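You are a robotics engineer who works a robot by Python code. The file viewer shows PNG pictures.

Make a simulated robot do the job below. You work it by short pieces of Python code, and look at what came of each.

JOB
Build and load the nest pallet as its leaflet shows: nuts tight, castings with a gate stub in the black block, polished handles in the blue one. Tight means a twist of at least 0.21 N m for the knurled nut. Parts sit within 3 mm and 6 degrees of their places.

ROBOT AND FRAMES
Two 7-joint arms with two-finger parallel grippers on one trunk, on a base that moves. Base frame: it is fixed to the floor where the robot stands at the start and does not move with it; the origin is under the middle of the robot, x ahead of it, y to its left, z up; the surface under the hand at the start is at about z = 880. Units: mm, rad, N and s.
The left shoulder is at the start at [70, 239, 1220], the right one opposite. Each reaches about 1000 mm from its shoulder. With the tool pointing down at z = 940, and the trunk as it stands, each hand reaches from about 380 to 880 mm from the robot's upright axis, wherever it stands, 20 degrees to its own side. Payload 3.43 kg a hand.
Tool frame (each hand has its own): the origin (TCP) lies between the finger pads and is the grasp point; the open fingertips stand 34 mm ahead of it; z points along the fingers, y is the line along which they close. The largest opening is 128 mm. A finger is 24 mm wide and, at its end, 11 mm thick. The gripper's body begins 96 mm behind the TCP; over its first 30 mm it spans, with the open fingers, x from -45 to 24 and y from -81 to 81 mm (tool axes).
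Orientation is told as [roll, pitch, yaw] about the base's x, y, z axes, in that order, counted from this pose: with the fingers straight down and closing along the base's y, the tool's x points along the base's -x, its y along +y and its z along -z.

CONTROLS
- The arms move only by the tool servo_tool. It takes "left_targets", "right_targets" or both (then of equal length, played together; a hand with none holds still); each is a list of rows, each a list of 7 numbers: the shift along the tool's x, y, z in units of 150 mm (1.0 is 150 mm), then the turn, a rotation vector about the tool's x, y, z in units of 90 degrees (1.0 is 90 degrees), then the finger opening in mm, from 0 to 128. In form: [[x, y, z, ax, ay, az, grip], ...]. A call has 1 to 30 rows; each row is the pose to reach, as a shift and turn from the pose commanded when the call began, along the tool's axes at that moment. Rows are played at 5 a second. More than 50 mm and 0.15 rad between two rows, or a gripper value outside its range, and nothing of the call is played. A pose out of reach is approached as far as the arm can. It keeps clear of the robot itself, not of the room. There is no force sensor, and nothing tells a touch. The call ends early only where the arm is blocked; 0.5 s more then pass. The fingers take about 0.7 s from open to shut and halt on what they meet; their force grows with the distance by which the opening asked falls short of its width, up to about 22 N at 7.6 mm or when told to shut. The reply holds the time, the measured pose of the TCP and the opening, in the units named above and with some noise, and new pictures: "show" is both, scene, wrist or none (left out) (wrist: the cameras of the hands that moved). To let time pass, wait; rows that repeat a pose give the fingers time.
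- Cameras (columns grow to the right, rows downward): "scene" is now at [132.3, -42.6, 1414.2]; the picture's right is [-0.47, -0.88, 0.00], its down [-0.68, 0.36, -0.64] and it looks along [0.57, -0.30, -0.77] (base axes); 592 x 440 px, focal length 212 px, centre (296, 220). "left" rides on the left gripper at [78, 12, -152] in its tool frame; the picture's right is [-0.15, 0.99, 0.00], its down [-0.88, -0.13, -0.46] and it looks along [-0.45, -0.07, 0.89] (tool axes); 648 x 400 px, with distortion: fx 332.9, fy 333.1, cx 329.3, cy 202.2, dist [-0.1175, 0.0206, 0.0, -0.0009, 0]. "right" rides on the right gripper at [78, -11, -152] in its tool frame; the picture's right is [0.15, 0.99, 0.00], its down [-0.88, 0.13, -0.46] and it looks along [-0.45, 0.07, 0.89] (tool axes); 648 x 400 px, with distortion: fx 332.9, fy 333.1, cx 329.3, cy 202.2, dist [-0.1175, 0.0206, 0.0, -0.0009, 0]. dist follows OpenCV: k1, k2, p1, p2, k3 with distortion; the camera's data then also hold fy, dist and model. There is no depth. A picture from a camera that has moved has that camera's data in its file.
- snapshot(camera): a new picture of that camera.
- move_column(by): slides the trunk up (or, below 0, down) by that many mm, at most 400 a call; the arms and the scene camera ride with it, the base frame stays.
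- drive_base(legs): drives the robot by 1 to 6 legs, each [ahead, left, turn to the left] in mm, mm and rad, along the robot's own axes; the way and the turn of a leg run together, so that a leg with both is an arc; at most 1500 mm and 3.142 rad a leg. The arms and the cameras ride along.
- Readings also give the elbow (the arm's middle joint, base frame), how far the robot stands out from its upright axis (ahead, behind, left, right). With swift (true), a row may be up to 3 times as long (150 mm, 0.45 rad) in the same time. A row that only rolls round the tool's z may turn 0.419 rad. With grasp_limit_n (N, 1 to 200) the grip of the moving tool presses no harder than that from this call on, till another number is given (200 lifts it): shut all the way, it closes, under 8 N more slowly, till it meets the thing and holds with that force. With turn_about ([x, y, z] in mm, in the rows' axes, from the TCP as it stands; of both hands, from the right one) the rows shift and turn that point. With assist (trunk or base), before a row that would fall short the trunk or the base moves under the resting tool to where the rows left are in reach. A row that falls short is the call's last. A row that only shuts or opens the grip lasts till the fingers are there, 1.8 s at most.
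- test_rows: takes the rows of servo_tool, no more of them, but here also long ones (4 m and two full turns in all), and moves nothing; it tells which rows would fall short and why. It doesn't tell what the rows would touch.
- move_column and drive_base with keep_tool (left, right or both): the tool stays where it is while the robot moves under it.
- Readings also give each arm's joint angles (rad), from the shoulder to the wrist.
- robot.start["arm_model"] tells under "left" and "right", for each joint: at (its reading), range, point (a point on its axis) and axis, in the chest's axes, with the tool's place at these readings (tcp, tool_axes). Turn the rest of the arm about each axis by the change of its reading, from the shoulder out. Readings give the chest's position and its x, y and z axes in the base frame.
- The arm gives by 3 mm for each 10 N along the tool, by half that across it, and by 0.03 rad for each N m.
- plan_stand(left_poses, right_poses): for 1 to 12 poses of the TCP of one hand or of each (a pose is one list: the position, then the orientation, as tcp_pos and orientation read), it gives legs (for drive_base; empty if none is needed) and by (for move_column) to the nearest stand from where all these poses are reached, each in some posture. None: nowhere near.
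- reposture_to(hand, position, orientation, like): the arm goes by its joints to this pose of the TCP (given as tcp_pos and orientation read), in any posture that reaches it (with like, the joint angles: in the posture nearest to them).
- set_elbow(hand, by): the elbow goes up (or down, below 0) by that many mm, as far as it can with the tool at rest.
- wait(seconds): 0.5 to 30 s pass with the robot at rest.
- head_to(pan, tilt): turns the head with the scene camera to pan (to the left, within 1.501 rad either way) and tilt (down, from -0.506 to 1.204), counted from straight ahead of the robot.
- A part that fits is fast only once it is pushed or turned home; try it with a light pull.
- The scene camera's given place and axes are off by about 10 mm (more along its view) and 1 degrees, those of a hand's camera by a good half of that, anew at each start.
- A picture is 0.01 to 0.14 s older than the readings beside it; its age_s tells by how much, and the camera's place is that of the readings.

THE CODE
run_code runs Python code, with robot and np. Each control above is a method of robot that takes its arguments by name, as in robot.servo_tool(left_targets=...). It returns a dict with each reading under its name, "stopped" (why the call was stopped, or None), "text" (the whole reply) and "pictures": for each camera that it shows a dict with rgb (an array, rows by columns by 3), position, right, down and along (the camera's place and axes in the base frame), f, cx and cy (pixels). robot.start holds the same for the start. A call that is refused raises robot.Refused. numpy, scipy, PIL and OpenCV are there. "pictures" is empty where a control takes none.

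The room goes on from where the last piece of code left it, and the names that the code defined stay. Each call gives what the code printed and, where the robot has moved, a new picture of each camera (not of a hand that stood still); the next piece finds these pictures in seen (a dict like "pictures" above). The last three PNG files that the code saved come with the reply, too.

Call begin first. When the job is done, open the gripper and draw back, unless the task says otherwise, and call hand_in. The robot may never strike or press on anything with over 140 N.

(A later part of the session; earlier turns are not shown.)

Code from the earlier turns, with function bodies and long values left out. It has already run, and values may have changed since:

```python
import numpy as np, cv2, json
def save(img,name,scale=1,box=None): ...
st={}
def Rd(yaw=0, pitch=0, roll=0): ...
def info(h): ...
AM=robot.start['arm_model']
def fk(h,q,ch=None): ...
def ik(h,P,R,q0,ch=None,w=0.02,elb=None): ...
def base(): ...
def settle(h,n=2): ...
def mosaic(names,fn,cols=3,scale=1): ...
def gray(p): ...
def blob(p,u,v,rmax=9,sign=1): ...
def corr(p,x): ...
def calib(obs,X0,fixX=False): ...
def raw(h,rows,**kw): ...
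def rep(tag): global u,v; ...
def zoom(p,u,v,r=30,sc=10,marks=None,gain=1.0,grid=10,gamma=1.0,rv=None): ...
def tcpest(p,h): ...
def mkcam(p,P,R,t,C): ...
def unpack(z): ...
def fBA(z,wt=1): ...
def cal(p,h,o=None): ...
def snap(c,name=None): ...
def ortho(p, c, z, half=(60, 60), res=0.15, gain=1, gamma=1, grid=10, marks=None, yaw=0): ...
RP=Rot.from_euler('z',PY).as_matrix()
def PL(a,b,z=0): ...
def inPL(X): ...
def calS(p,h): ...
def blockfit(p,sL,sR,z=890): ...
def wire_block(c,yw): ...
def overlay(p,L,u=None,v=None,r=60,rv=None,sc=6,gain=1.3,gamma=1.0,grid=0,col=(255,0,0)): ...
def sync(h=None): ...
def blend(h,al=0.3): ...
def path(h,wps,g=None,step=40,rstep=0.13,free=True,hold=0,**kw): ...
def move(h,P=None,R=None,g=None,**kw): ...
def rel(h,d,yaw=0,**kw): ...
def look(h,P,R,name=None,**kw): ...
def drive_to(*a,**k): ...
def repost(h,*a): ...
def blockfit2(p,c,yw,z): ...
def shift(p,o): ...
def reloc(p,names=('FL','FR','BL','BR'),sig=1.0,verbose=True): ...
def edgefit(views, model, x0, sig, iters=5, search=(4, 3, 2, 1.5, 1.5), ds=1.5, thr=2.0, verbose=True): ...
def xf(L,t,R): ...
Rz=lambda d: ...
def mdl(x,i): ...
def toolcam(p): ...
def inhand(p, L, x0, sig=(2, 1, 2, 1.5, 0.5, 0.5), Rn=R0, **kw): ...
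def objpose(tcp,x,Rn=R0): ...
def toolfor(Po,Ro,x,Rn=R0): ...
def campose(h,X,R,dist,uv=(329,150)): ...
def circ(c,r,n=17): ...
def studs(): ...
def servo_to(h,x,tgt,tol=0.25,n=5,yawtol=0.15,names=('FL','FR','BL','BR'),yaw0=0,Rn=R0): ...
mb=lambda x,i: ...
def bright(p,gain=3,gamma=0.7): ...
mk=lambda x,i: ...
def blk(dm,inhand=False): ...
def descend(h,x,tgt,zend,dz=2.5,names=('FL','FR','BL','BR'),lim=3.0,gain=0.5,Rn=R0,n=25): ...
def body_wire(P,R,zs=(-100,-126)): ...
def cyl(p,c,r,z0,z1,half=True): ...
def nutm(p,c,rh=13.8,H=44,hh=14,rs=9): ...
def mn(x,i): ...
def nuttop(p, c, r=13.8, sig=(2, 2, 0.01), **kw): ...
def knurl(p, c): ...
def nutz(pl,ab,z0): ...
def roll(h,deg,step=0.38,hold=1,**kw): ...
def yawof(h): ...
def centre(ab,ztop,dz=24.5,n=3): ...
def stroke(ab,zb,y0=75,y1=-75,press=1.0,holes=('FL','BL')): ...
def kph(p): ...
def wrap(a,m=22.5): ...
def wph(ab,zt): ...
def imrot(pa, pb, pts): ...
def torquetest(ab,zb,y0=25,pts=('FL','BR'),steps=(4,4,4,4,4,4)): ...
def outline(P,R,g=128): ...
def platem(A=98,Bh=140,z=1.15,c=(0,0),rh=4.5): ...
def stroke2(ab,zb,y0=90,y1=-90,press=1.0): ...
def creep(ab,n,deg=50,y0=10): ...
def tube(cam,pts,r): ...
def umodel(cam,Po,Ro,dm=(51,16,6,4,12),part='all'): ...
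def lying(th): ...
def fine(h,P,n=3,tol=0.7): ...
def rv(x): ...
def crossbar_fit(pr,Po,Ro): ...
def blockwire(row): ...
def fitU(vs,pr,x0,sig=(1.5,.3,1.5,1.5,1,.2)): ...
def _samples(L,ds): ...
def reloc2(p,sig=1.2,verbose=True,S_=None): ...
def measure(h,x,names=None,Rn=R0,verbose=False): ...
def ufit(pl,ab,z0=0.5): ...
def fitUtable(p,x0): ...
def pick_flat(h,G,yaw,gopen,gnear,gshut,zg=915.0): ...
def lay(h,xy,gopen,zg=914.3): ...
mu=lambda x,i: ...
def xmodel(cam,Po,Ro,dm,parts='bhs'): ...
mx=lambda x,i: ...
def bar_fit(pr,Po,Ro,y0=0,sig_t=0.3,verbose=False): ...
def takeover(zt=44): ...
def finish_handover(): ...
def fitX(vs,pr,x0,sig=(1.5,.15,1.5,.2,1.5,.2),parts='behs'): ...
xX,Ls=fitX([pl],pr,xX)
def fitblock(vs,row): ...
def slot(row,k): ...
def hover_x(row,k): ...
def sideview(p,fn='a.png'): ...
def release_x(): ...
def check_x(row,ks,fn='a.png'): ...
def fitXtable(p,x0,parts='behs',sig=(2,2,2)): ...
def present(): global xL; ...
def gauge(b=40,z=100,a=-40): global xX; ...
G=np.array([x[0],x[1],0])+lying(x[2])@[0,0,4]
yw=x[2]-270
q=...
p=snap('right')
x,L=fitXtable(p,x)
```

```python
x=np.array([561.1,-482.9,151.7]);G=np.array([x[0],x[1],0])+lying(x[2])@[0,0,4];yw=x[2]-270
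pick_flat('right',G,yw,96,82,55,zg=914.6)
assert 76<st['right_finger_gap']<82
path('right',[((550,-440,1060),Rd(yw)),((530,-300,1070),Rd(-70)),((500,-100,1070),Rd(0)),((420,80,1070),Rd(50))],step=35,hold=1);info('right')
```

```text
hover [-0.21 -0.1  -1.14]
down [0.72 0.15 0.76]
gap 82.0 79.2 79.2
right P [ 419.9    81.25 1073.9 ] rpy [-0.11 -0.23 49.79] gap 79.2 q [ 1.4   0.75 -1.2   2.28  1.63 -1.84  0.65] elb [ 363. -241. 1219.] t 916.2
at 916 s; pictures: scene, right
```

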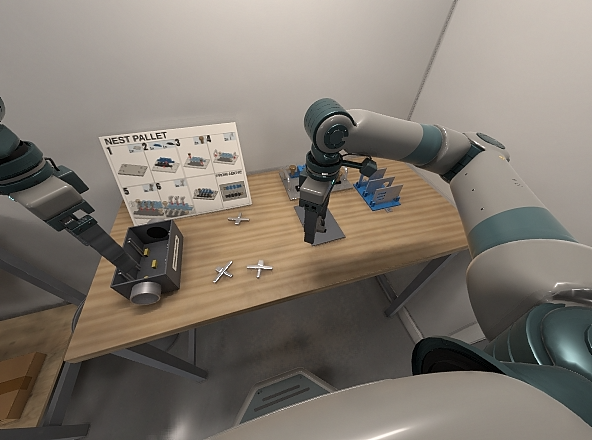

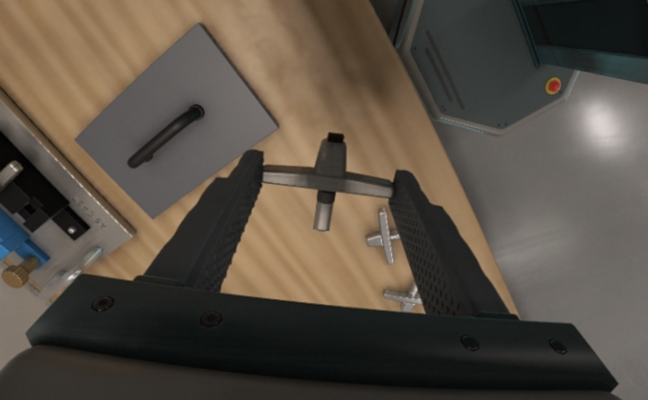

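```python
drive_to(130,190)
path('right',[((570,130,1040),Rd(90)),((570,170,960),Rd(90))],step=30);info('right')
lay('right',(570,170),96)
path('right',[((600,100,1060),Rd(70)),((700,-100,1090),Rd(0))],g=40)
move('left',(575,250,1060),Rd(-90),g=96)
p=look('left',(570,170,965),Rd(-90));info('left')
x,L=fitXtable(p,[570,174,0]);print(x)
save(overlay(p,L,r=90,rv=70,sc=5),'a.png')
```

```text
base (array([124.25, 189.4 ]), 0.012999999999999956) None
right P [571.01 169.   958.5 ] rpy [-0.11 -0.23 89.84] gap 79.2 q [ 1.34  0.38 -1.51  2.15  1.37 -1.66  0.2 ] elb [ 599. -168. 1175.] t 921.5 
lay [569.46 170.99 915.46]
left P [569.15 170.26 964.6 ] rpy [  0.     0.23 -90.13] gap 96.5 q [ 1.45  0.24 -1.65  2.05  1.42 -1.53  0.24] elb [ 614.  505. 1219.] t 935.9 
edgefit n 142 of 205 mad 0.44
[569.56 174.29   1.41]
at 936 s; pictures: scene, right, left, a.png
```

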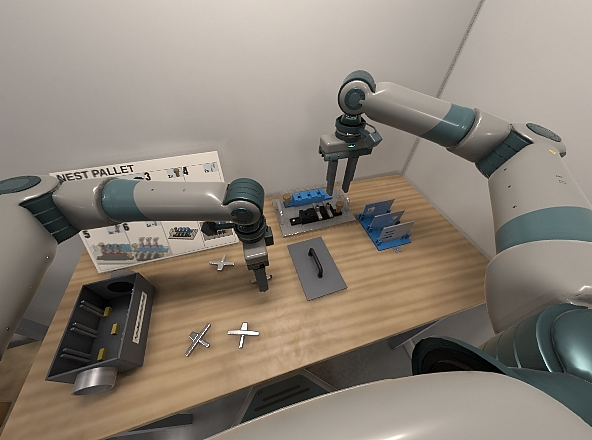

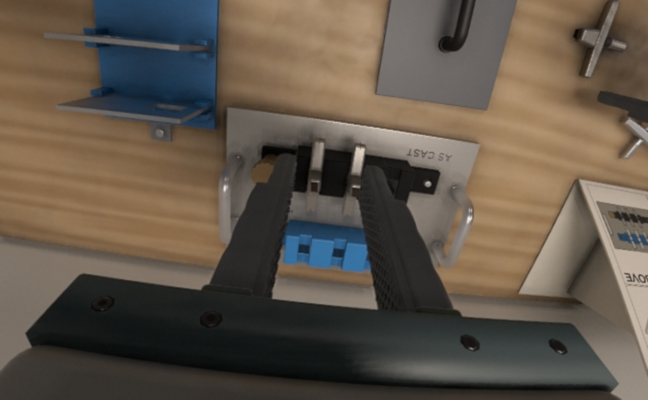

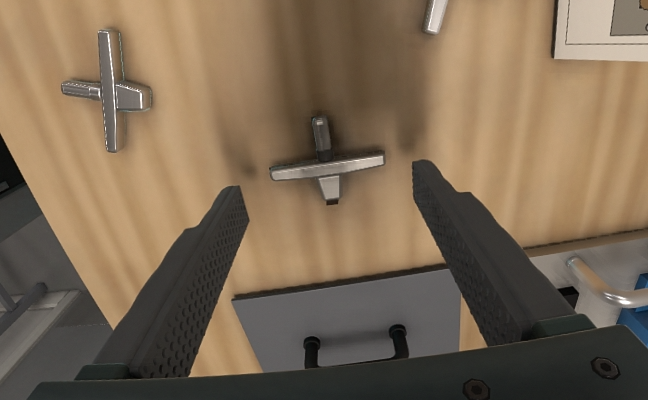

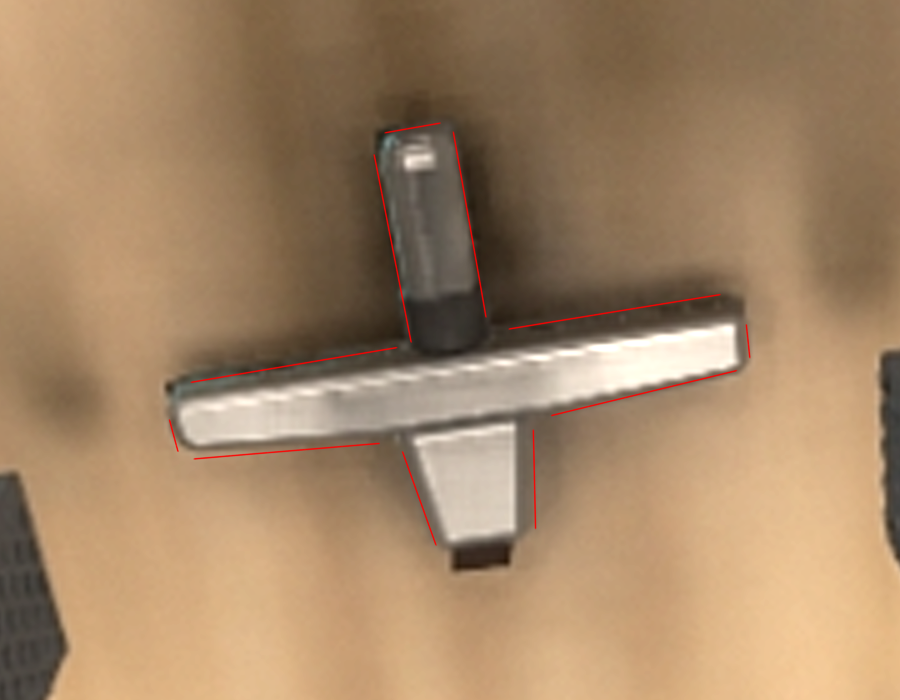

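```python
x[2]=0.3;G=np.array([x[0],x[1],0])+lying(x[2])@[0,0,4]
pick_flat('left',G,x[2]-90,96,82,55,zg=914.6)
assert 76<st['left_finger_gap']<82
present()
```

```text
hover [0.19 0.83 0.32]
down [ 1.29 -0.81 -0.38]
gap 82.4 79.4 79.4
edgefit n 166 of 197 mad 0.11
xL [ 3.94 -0.05 29.61  0.29 -0.07 -0.39]
edgefit n 75 of 86 mad 0.1
bar [0.4  4.87]
[ 3.94 -0.05 29.21  0.    0.    0.  ]
at 949 s; pictures: scene, right, left, a.png
```

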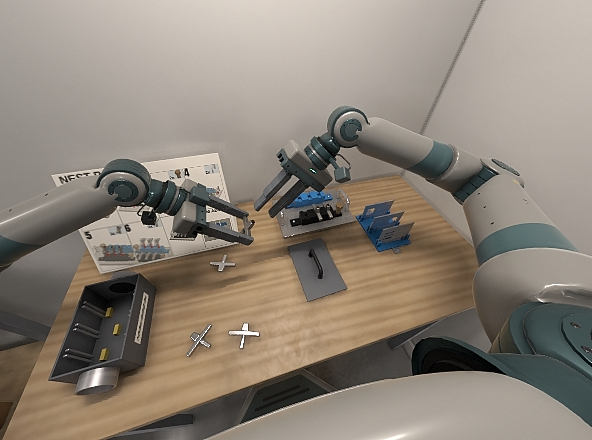

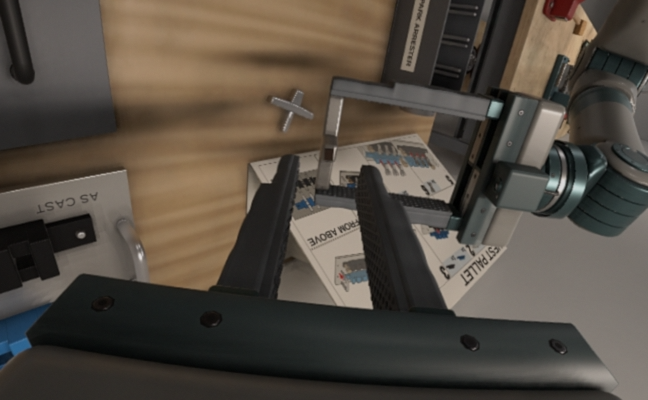

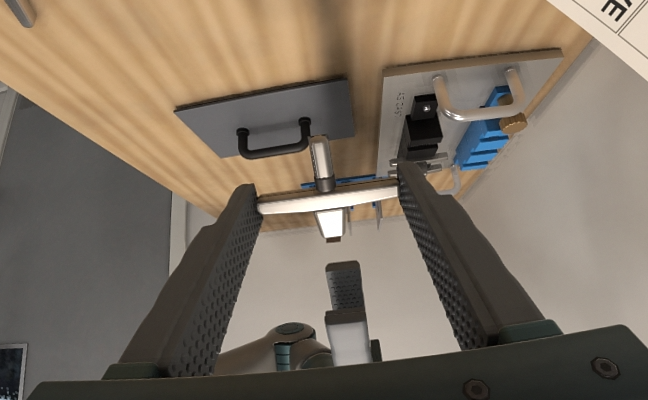

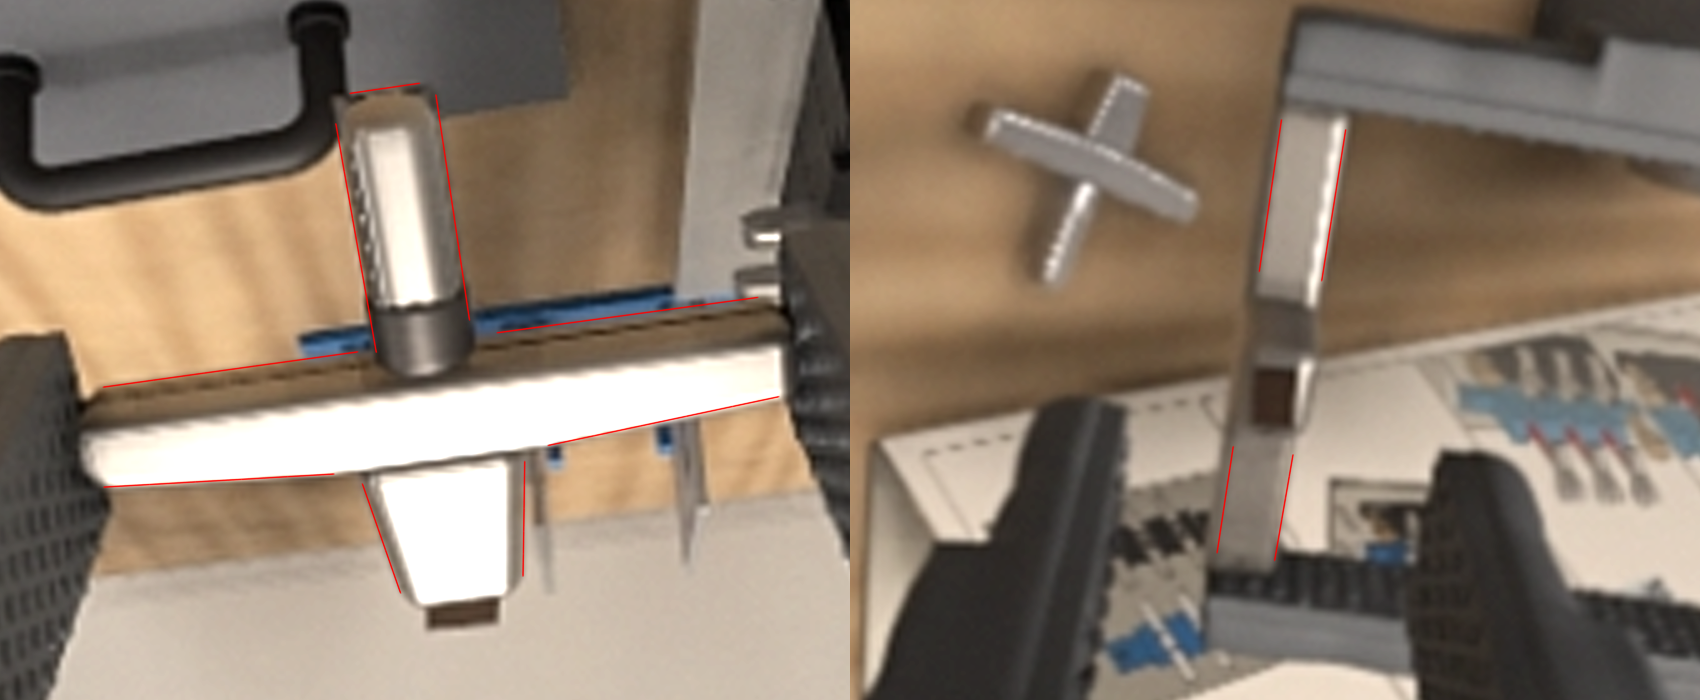

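```python
save(takeover(),'b.png')
finish_handover()
gauge(b=45,z=103)
```

```text
[-0.74  5.68] [ 1.24 -0.56  0.62]
[0.33 5.72] [-0.11  0.27 -1.64]
[-0.43  5.72] [-0.25 -0.19  0.53]
17.2 11.5
reloc2 [ 0.46  0.95 -0.77] n 372 inl 290
reloc2 [0.86 0.62 0.58] n 367 inl 288
edgefit n 135 of 204 mad 0.19
[ 0.55  0.01 44.44  0.02 -0.61  0.09] 11.5
at 961 s; pictures: scene, right, left, b.png, a.png
```

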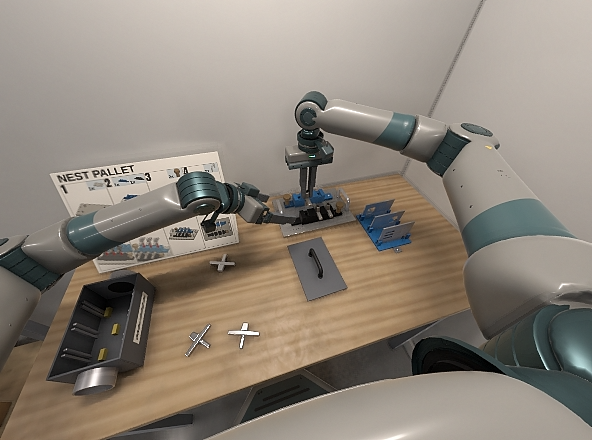

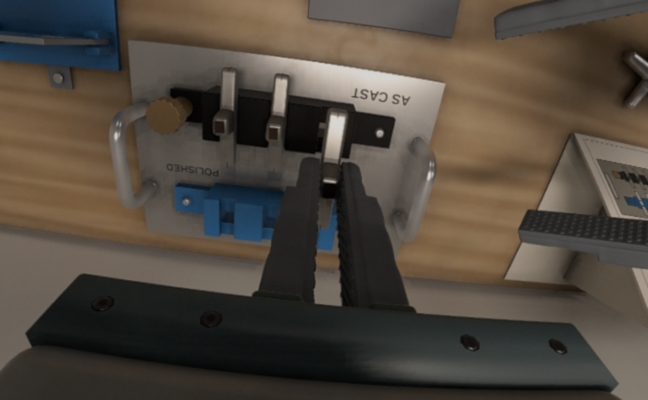

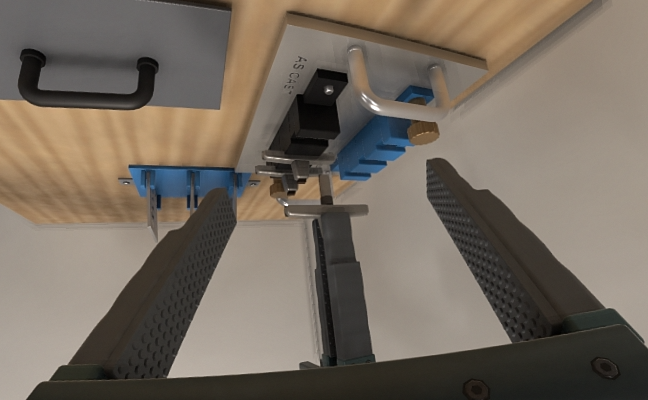

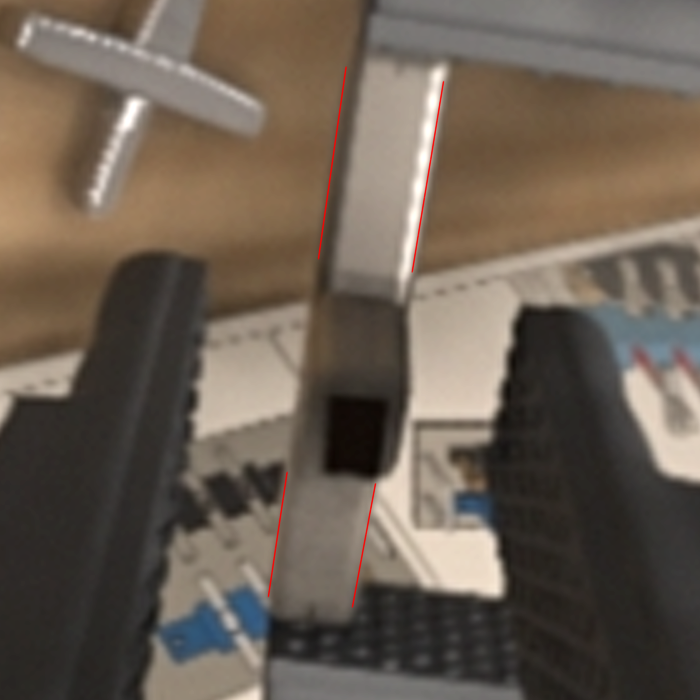

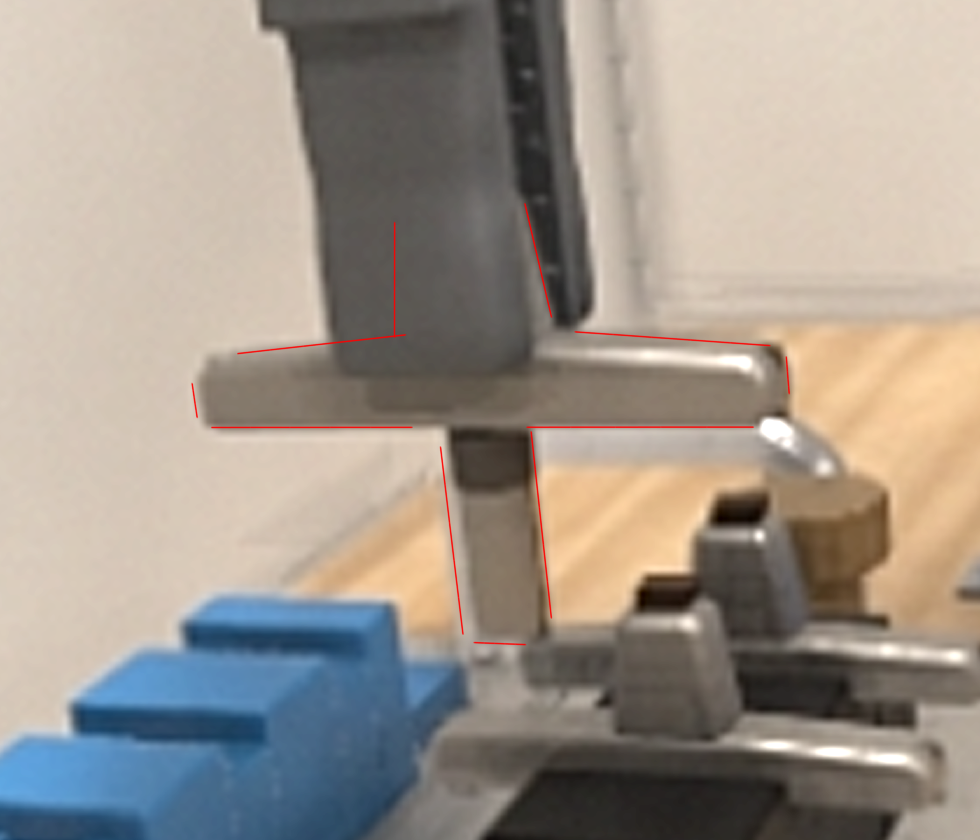

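```python
xX[3:]=[0,-0.3,0]
ab,p=hover_x(-1,1)
p=descend('right',xX,ab,27,dz=2.5,lim=2.5)
sideview(p)
```

```text
at [-47.65  38.84  72.87] [-0.   -0.01 -0.31]
 at [-47.23  40.49  68.97] [-0.06 -0.07  0.27]
 at [-47.92  40.51  67.34] [-0.06 -0.13  0.27]
 at [-47.7   39.94  68.5 ] [ 0.06 -0.01 -0.14]
[-46.21  40.12  66.11] [ 0.06 -0.01 -0.36] lag [-0.32  0.63 -1.51]
[-46.84  40.06  63.49] [ 0.06 -0.01 -0.36] lag [-0.22  0.71 -1.39]
[-47.4   39.94  60.88] [ 0.06 -0.01 -0.36] lag [ 0.13  0.89 -1.28]
[-47.41  40.36  58.61] [ 0.06 -0.01 -0.36] lag [ 0.2   0.58 -1.51]
[-47.4   39.77  57.23] [ 0.06 -0.01 -0.36] lag [ 0.26  1.08 -2.63]
[-47.36  40.27  54.02] [ 0.06 -0.01 -0.36] lag [ 0.28  0.78 -1.91]
[-46.72  40.44  51.69] [ 0.06 -0.01 -0.36] lag [-0.31  0.56 -2.09]
[-47.4   40.46  49.22] [ 0.06 -0.01 -0.36] lag [ 0.09  0.4  -2.11]
[-47.24  40.06  46.48] [ 0.06 -0.01 -0.36] lag [ 0.    0.66 -1.88]
[-46.86  40.37  43.87] [ 0.06 -0.01 -0.36] lag [-0.39  0.39 -1.76]
[-47.36  40.39  42.31] [ 0.06 -0.01 -0.36] lag [-0.1   0.28 -2.71]
[-47.22  39.75  39.51] [ 0.06 -0.01 -0.36] lag [-0.2   0.81 -2.41]
[-47.24  40.29  37.43] [ 0.06 -0.01 -0.36] lag [-0.2   0.47 -2.83]
[-46.61  40.2   34.78] [ 0.06 -0.01 -0.36] lag [-0.85  0.49 -2.68]
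[-46.93  40.18  31.68] [ 0.06 -0.01 -0.36] lag [-0.86  0.5  -2.07]
[-47.03  40.13  32.16] [-0.   -0.24 -0.19] lag [-0.75  0.5  -5.06]
at 975 s; pictures: scene, right, a.png
```

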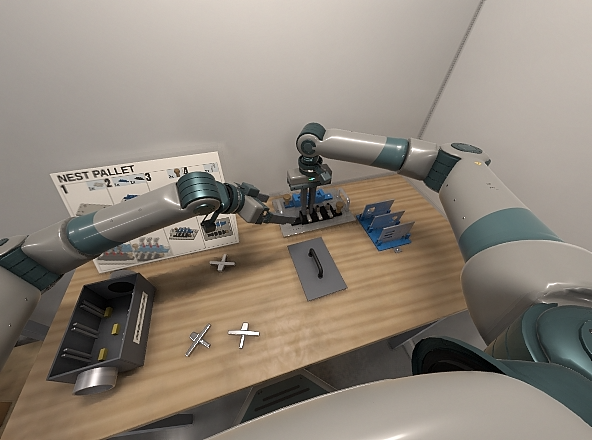

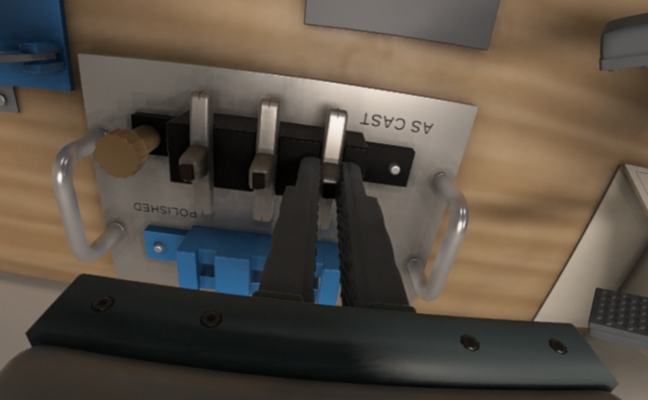

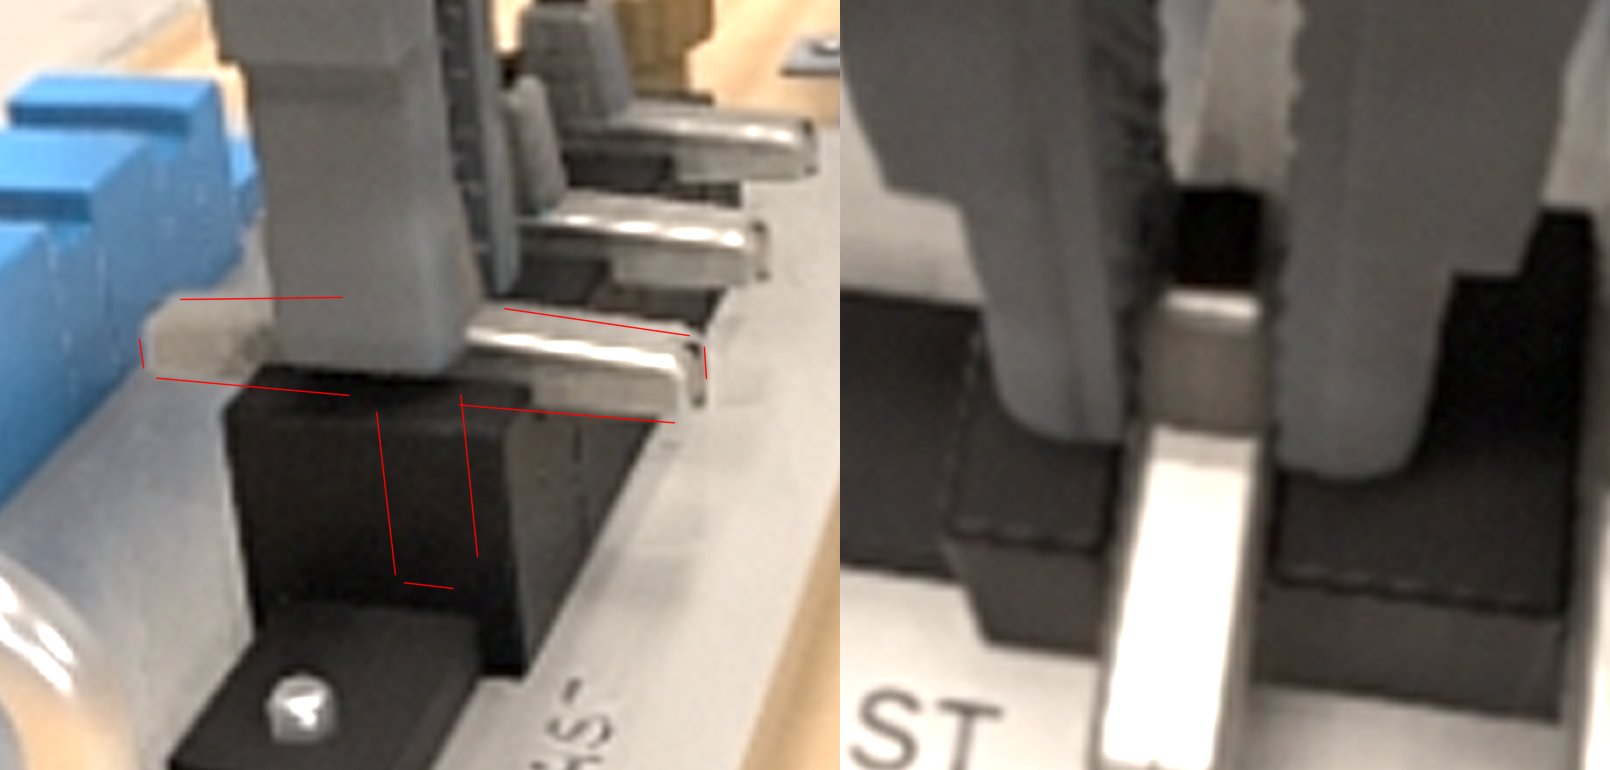

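```python
release_x();check_x(-1,[-1,0,1])
move('right',(700,-100,1090),Rd(0),g=40)
path('left',[((620,230,1100),Rd(-50,-30)),((480,270,1040),Rd(0))],g=96)
p=look('left',(450,290,1000),Rd(0),'c23');info('left')
save(ortho(p,(445,300),888,(80,120),0.25),'b.png')
```

```text
slot -1 -1 [ 0.07 -0.02 32.58 -2.16 -1.2   2.22]
slot -1 0 [-0.7   0.42 31.99 -1.24  0.52  2.47]
slot -1 1 [-0.53 -1.04 32.66 -4.19 -0.6   0.86]
STOPPED/SHORT None [17.28 -7.76 18.7 ] 0.00458170197634017 ['left hand out of reach, approached as far as the arm can: row 2 (row 2: joint 4 at its end (1 is at the shoulder); short by 25.0 mm and 0.0 rad)']
left P [ 467.28  282.24 1018.7 ] rpy [-0.06 -0.23  0.11] gap 96.2 q [ 1.39  0.45 -1.45  2.52  1.5  -1.73  2.05] elb [ 582.  593. 1203.] t 985.1
at 985 s; pictures: scene, right, left, a.png, b.png
```

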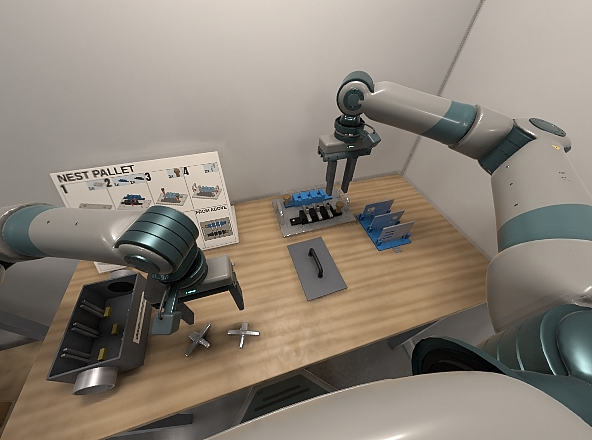

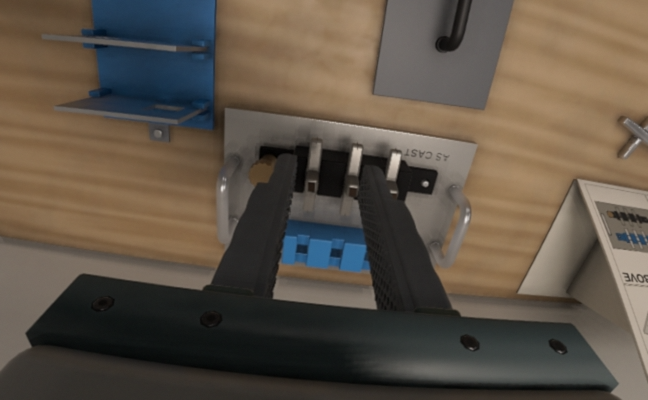

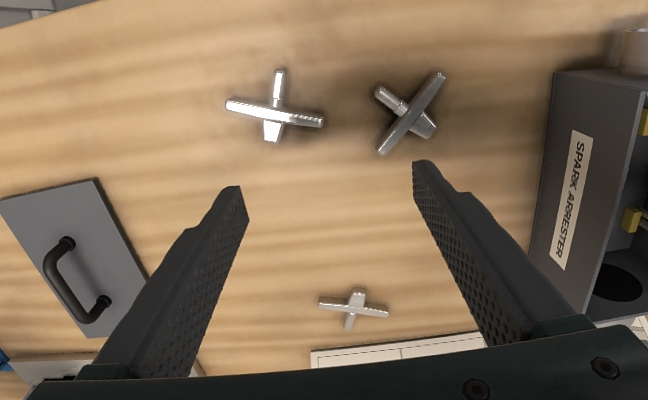

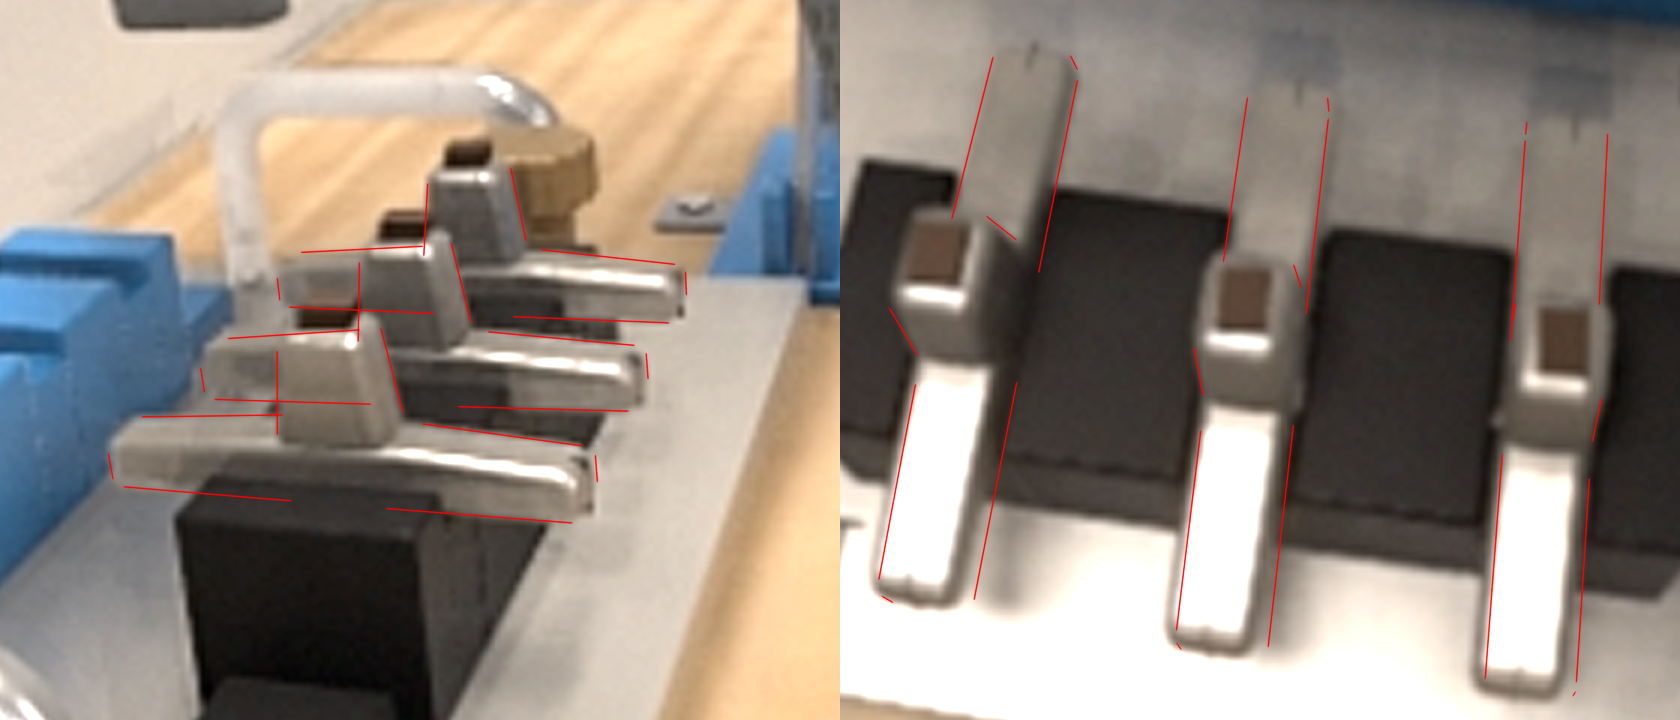

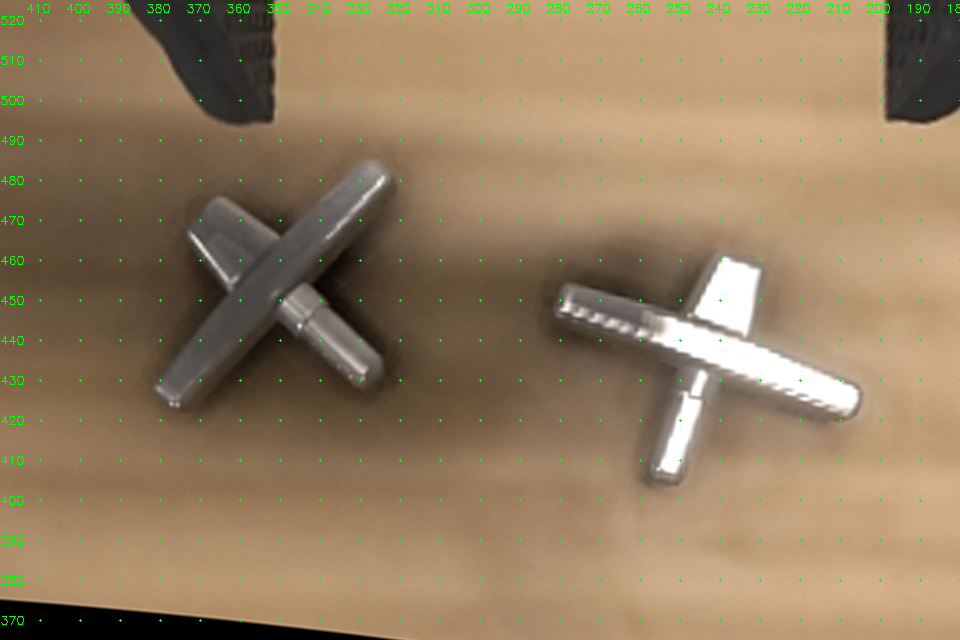

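```python
q=np.array(st['left_joint angles'])
for P_,R_ in [((590,283,1030),Rd(-70)),((590,283,1030),Rd(-140)),((657,284,965),Rd(-199)),((657,284,915),Rd(-199))]:
    q,e,el=ik('left',np.array(P_,float),R_,q);print(P_,q,e,el)
print(AM['left']['range'])
path('left',[((580,283,1030),Rd(-70)),((590,283,1020),Rd(-140)),((610,283,1000),Rd(-199)),((655,284,965),Rd(-199))],hold=2);info('left')
p=snap('left')
save(ortho(p,(660,283),888,(60,70),0.18),'b.png')
x,L=fitXtable(p,[660,283,251]);print(x)
save(overlay(p,L,r=90,rv=70,sc=5,gain=1),'a.png')
```

```text
(590, 283, 1030) [ 1.44  0.51 -1.44  2.16  1.51 -1.69  0.41] 0.0 [ 578.  619. 1228.]
(590, 283, 1030) [ 1.46  0.51 -1.46  2.16  1.52 -1.67 -0.81] 0.0 [ 578.  619. 1234.]
(657, 284, 965) [ 1.42  0.49 -1.58  1.94  1.42 -1.54 -2.04] 0.0 [ 579.  613. 1216.]
(657, 284, 915) [ 1.35  0.49 -1.63  1.9   1.34 -1.49 -2.05] 0.0 [ 575.  610. 1187.]
[[-1.15192, 2.96706], [-0.40143, 2.56563], [-2.56563, 2.56563], [0.03491, 2.51327], [-2.86234, 2.86234], [-2.00713, 2.00713], [-3.00197, 3.00197]]
left P [652.21 281.1  964.3 ] rpy [  0.    -0.69 160.83] gap 96.2 q [ 1.4   0.49 -1.56  1.95  1.41 -1.57 -2.02] elb [ 579.  612. 1211.] t 992.4 
edgefit n 187 of 203 mad 0.29
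[659.87 281.58 249.96]
at 992 s; pictures: scene, left, b.png, a.png
```

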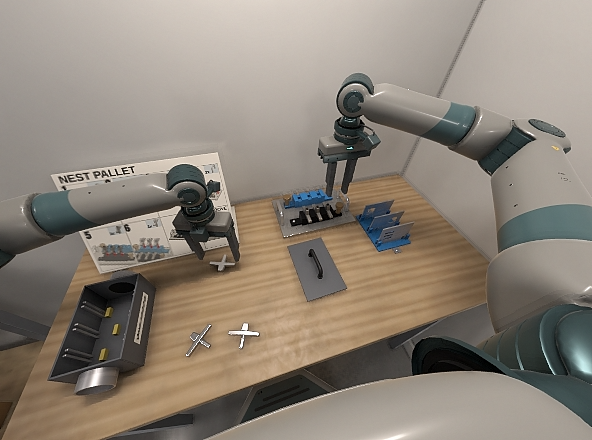

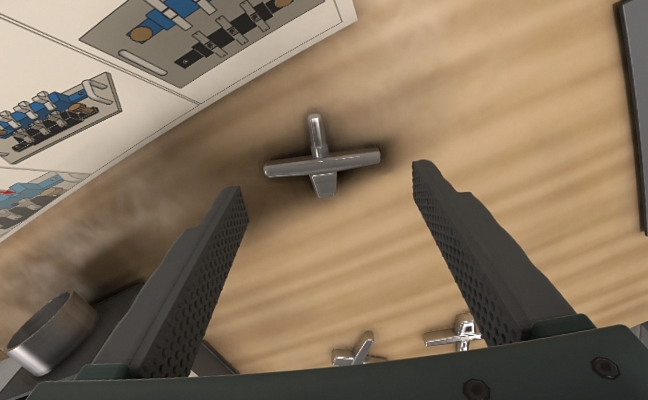

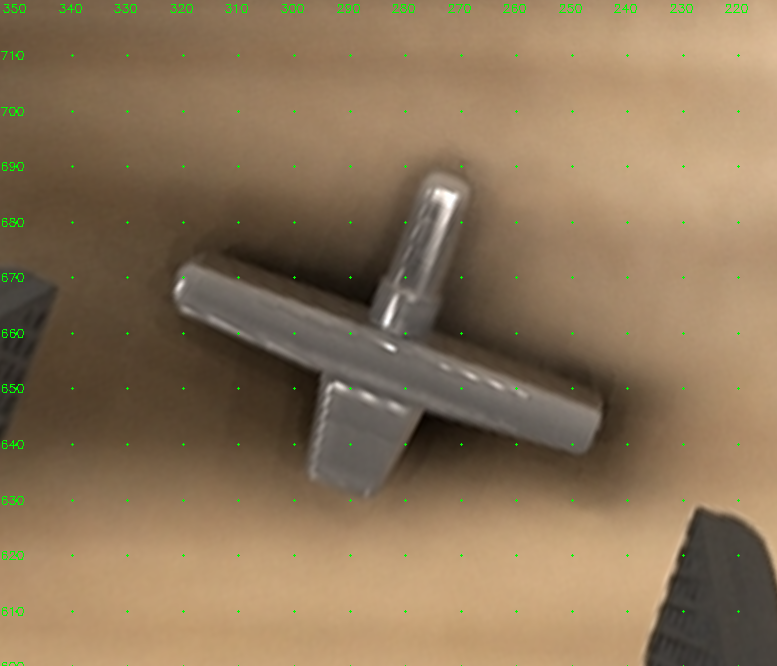

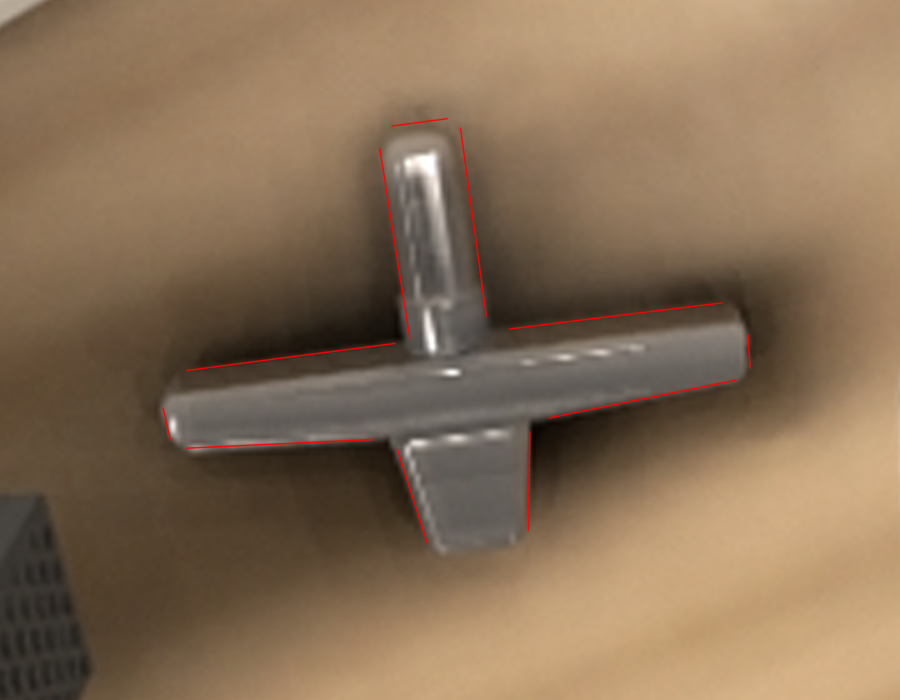

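```python
x=np.array([659.5,282,250.4]);G=np.array([x[0],x[1],0])+lying(x[2])@[0,0,4]
pick_flat('left',G,x[2]-90,96,82,55,zg=914.6)
assert 76<st['left_finger_gap']<82
path('left',[((600,270,1000),Rd(-199)),((590,250,1010),Rd(-140)),((590,220,1020),Rd(-90))],hold=1)
present()
```

```text
hover [-0.87 -1.17 -0.66]
down [-0.34 -0.61  0.54]
gap 82.4 79.4 79.4
edgefit n 154 of 197 mad 0.14
xL [ 4.59  0.24 29.56  0.81  0.02  0.02]
edgefit n 85 of 86 mad 0.2
bar [0.57 5.89]
[ 4.59  0.24 29.    0.    0.    0.  ]
at 1009 s; pictures: scene, right, left, a.png
```

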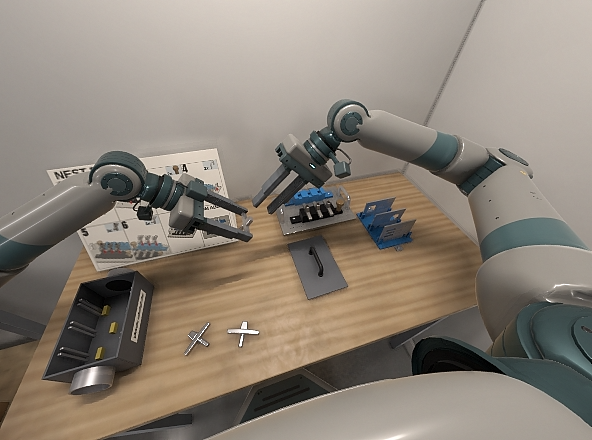

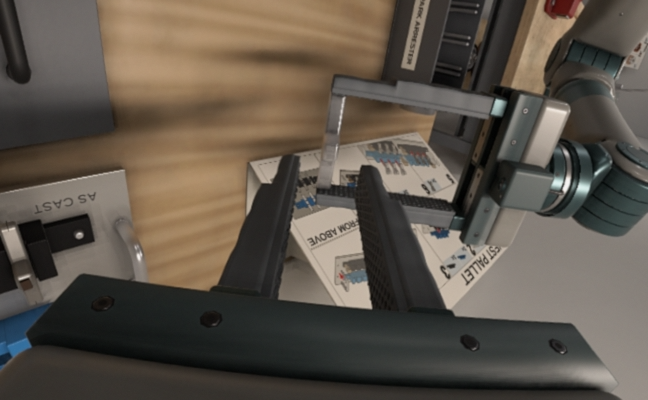

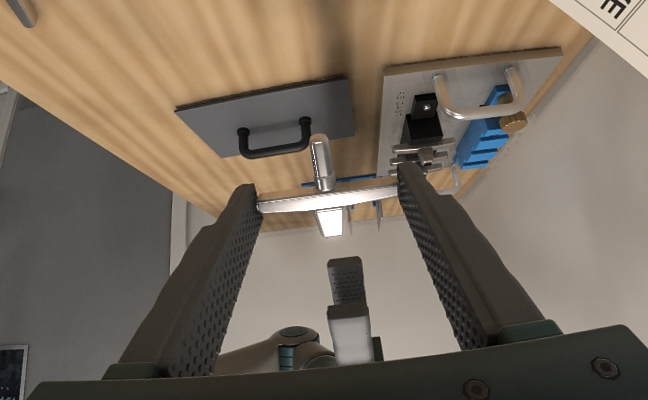

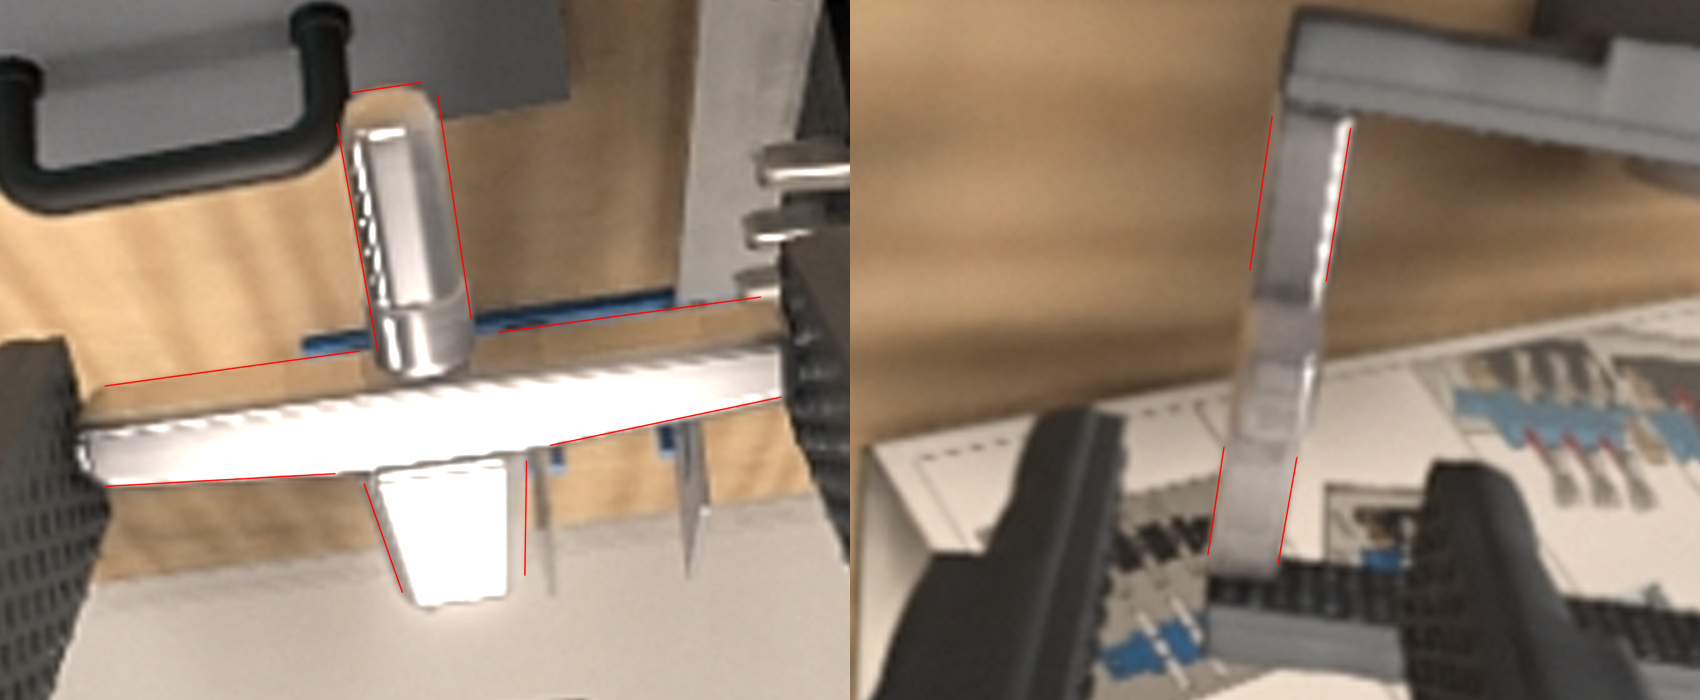

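```python
save(takeover(),'b.png')
finish_handover()
gauge(b=45,z=113,a=-30)
```

```text
[0.11 5.34] [0.59 1.2  2.  ]
[0.85 5.49] [-0.64  0.54 -0.95]
[0.15 5.73] [-0.81 -0.72  0.66]
16.4 11.3
reloc2 [ 0.32  0.31 -0.94] n 373 inl 290
reloc2 [-0.1  -0.28  0.35] n 369 inl 323
edgefit n 154 of 204 mad 0.21
[ 1.06 -0.04 45.34 -0.11 -0.34 -0.06] 11.3
at 1021 s; pictures: scene, right, left, b.png, a.png
```

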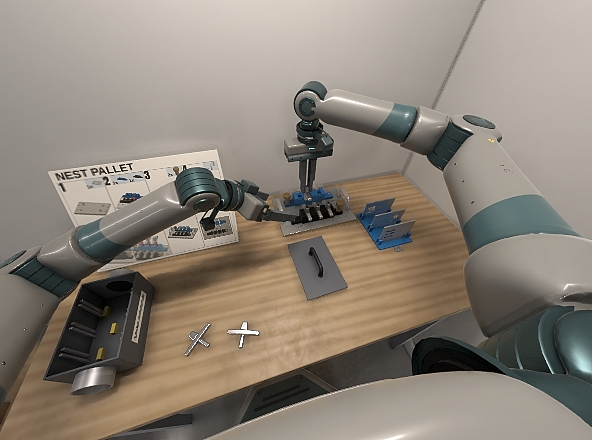

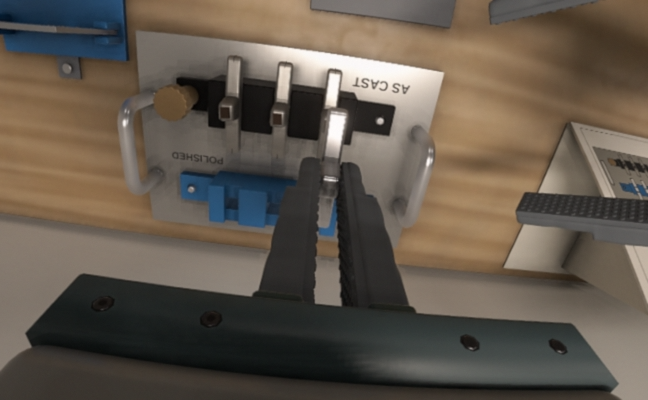

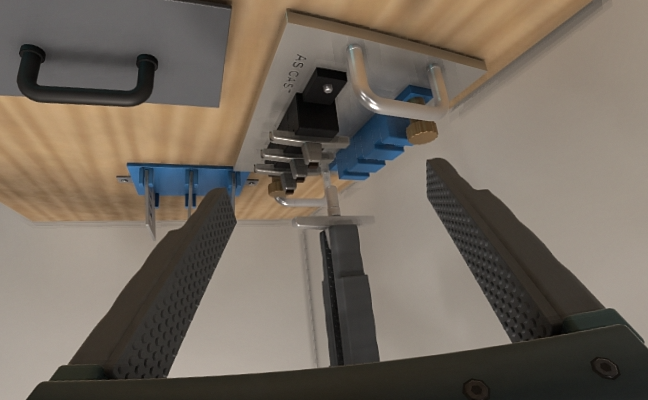

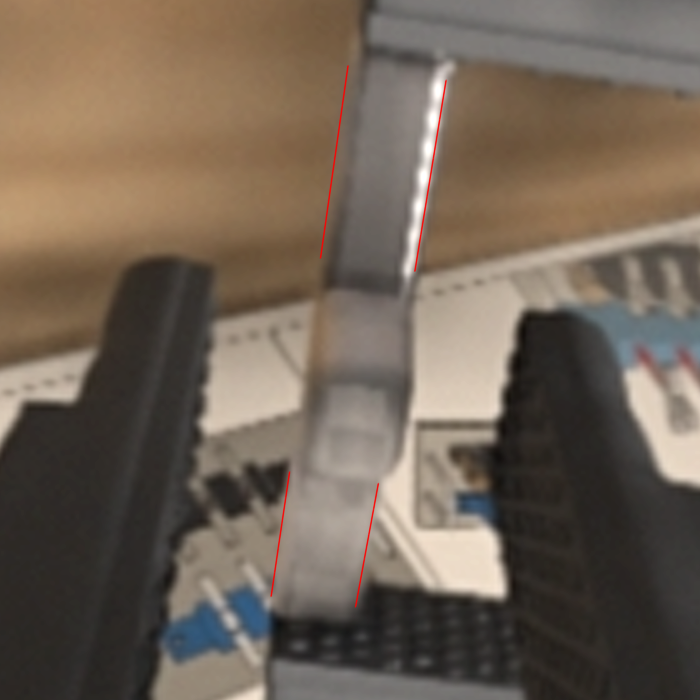

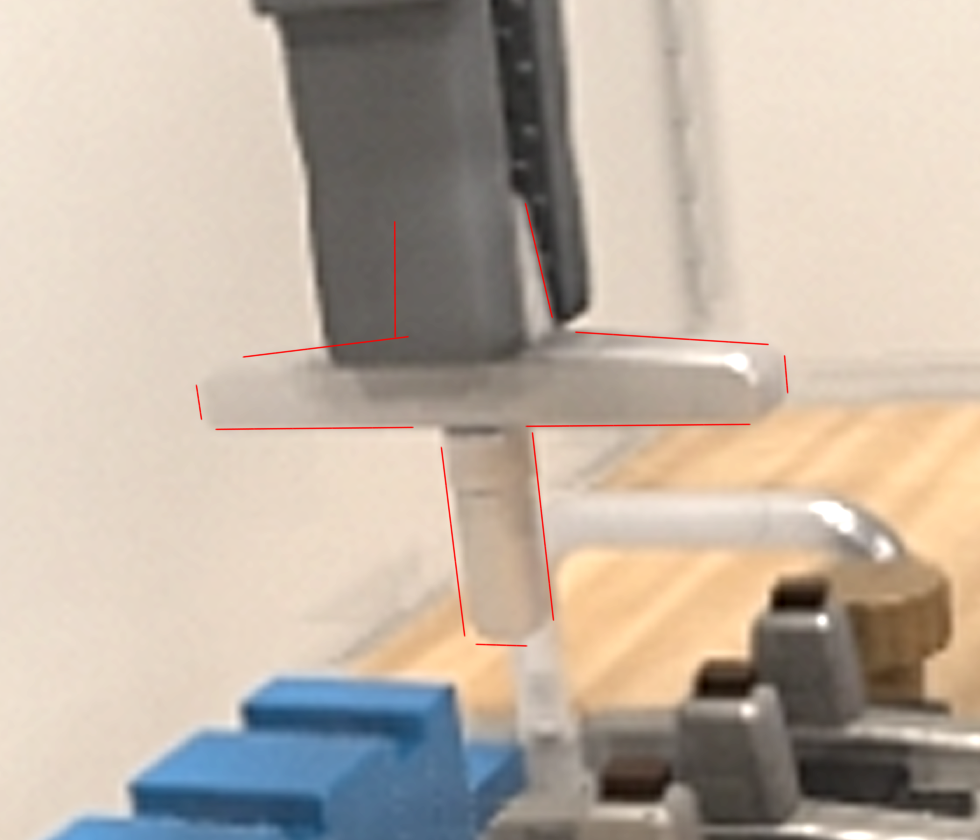

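```python
xX[1]=0;xX[3]=0;xX[5]=0
move('right',*toolfor(PL(47,-20,113),RP,xX),step=25)
ab,p=hover_x(1,-1)
reloc2(snap('right'));sideview(p);info('right')
```

```text
at [ 46.14 -41.73  73.1 ] [0.06 0.12 0.09]
 at [ 47.66 -40.85  68.25] [0.06 0.23 0.09]
 at [ 47.16 -40.97  67.52] [0.06 0.23 0.09]
reloc2 [-0.12  0.88 -0.67] n 224 inl 177
right P [ 852.73 -109.06 1006.7 ] rpy [0.06 0.57 0.46] gap 11.3 q [ 1.5   0.67 -1.5   1.3   1.51 -1.59  0.63] elb [ 557. -282. 1245.] t 1026.3
at 1026 s; pictures: scene, right, a.png
```

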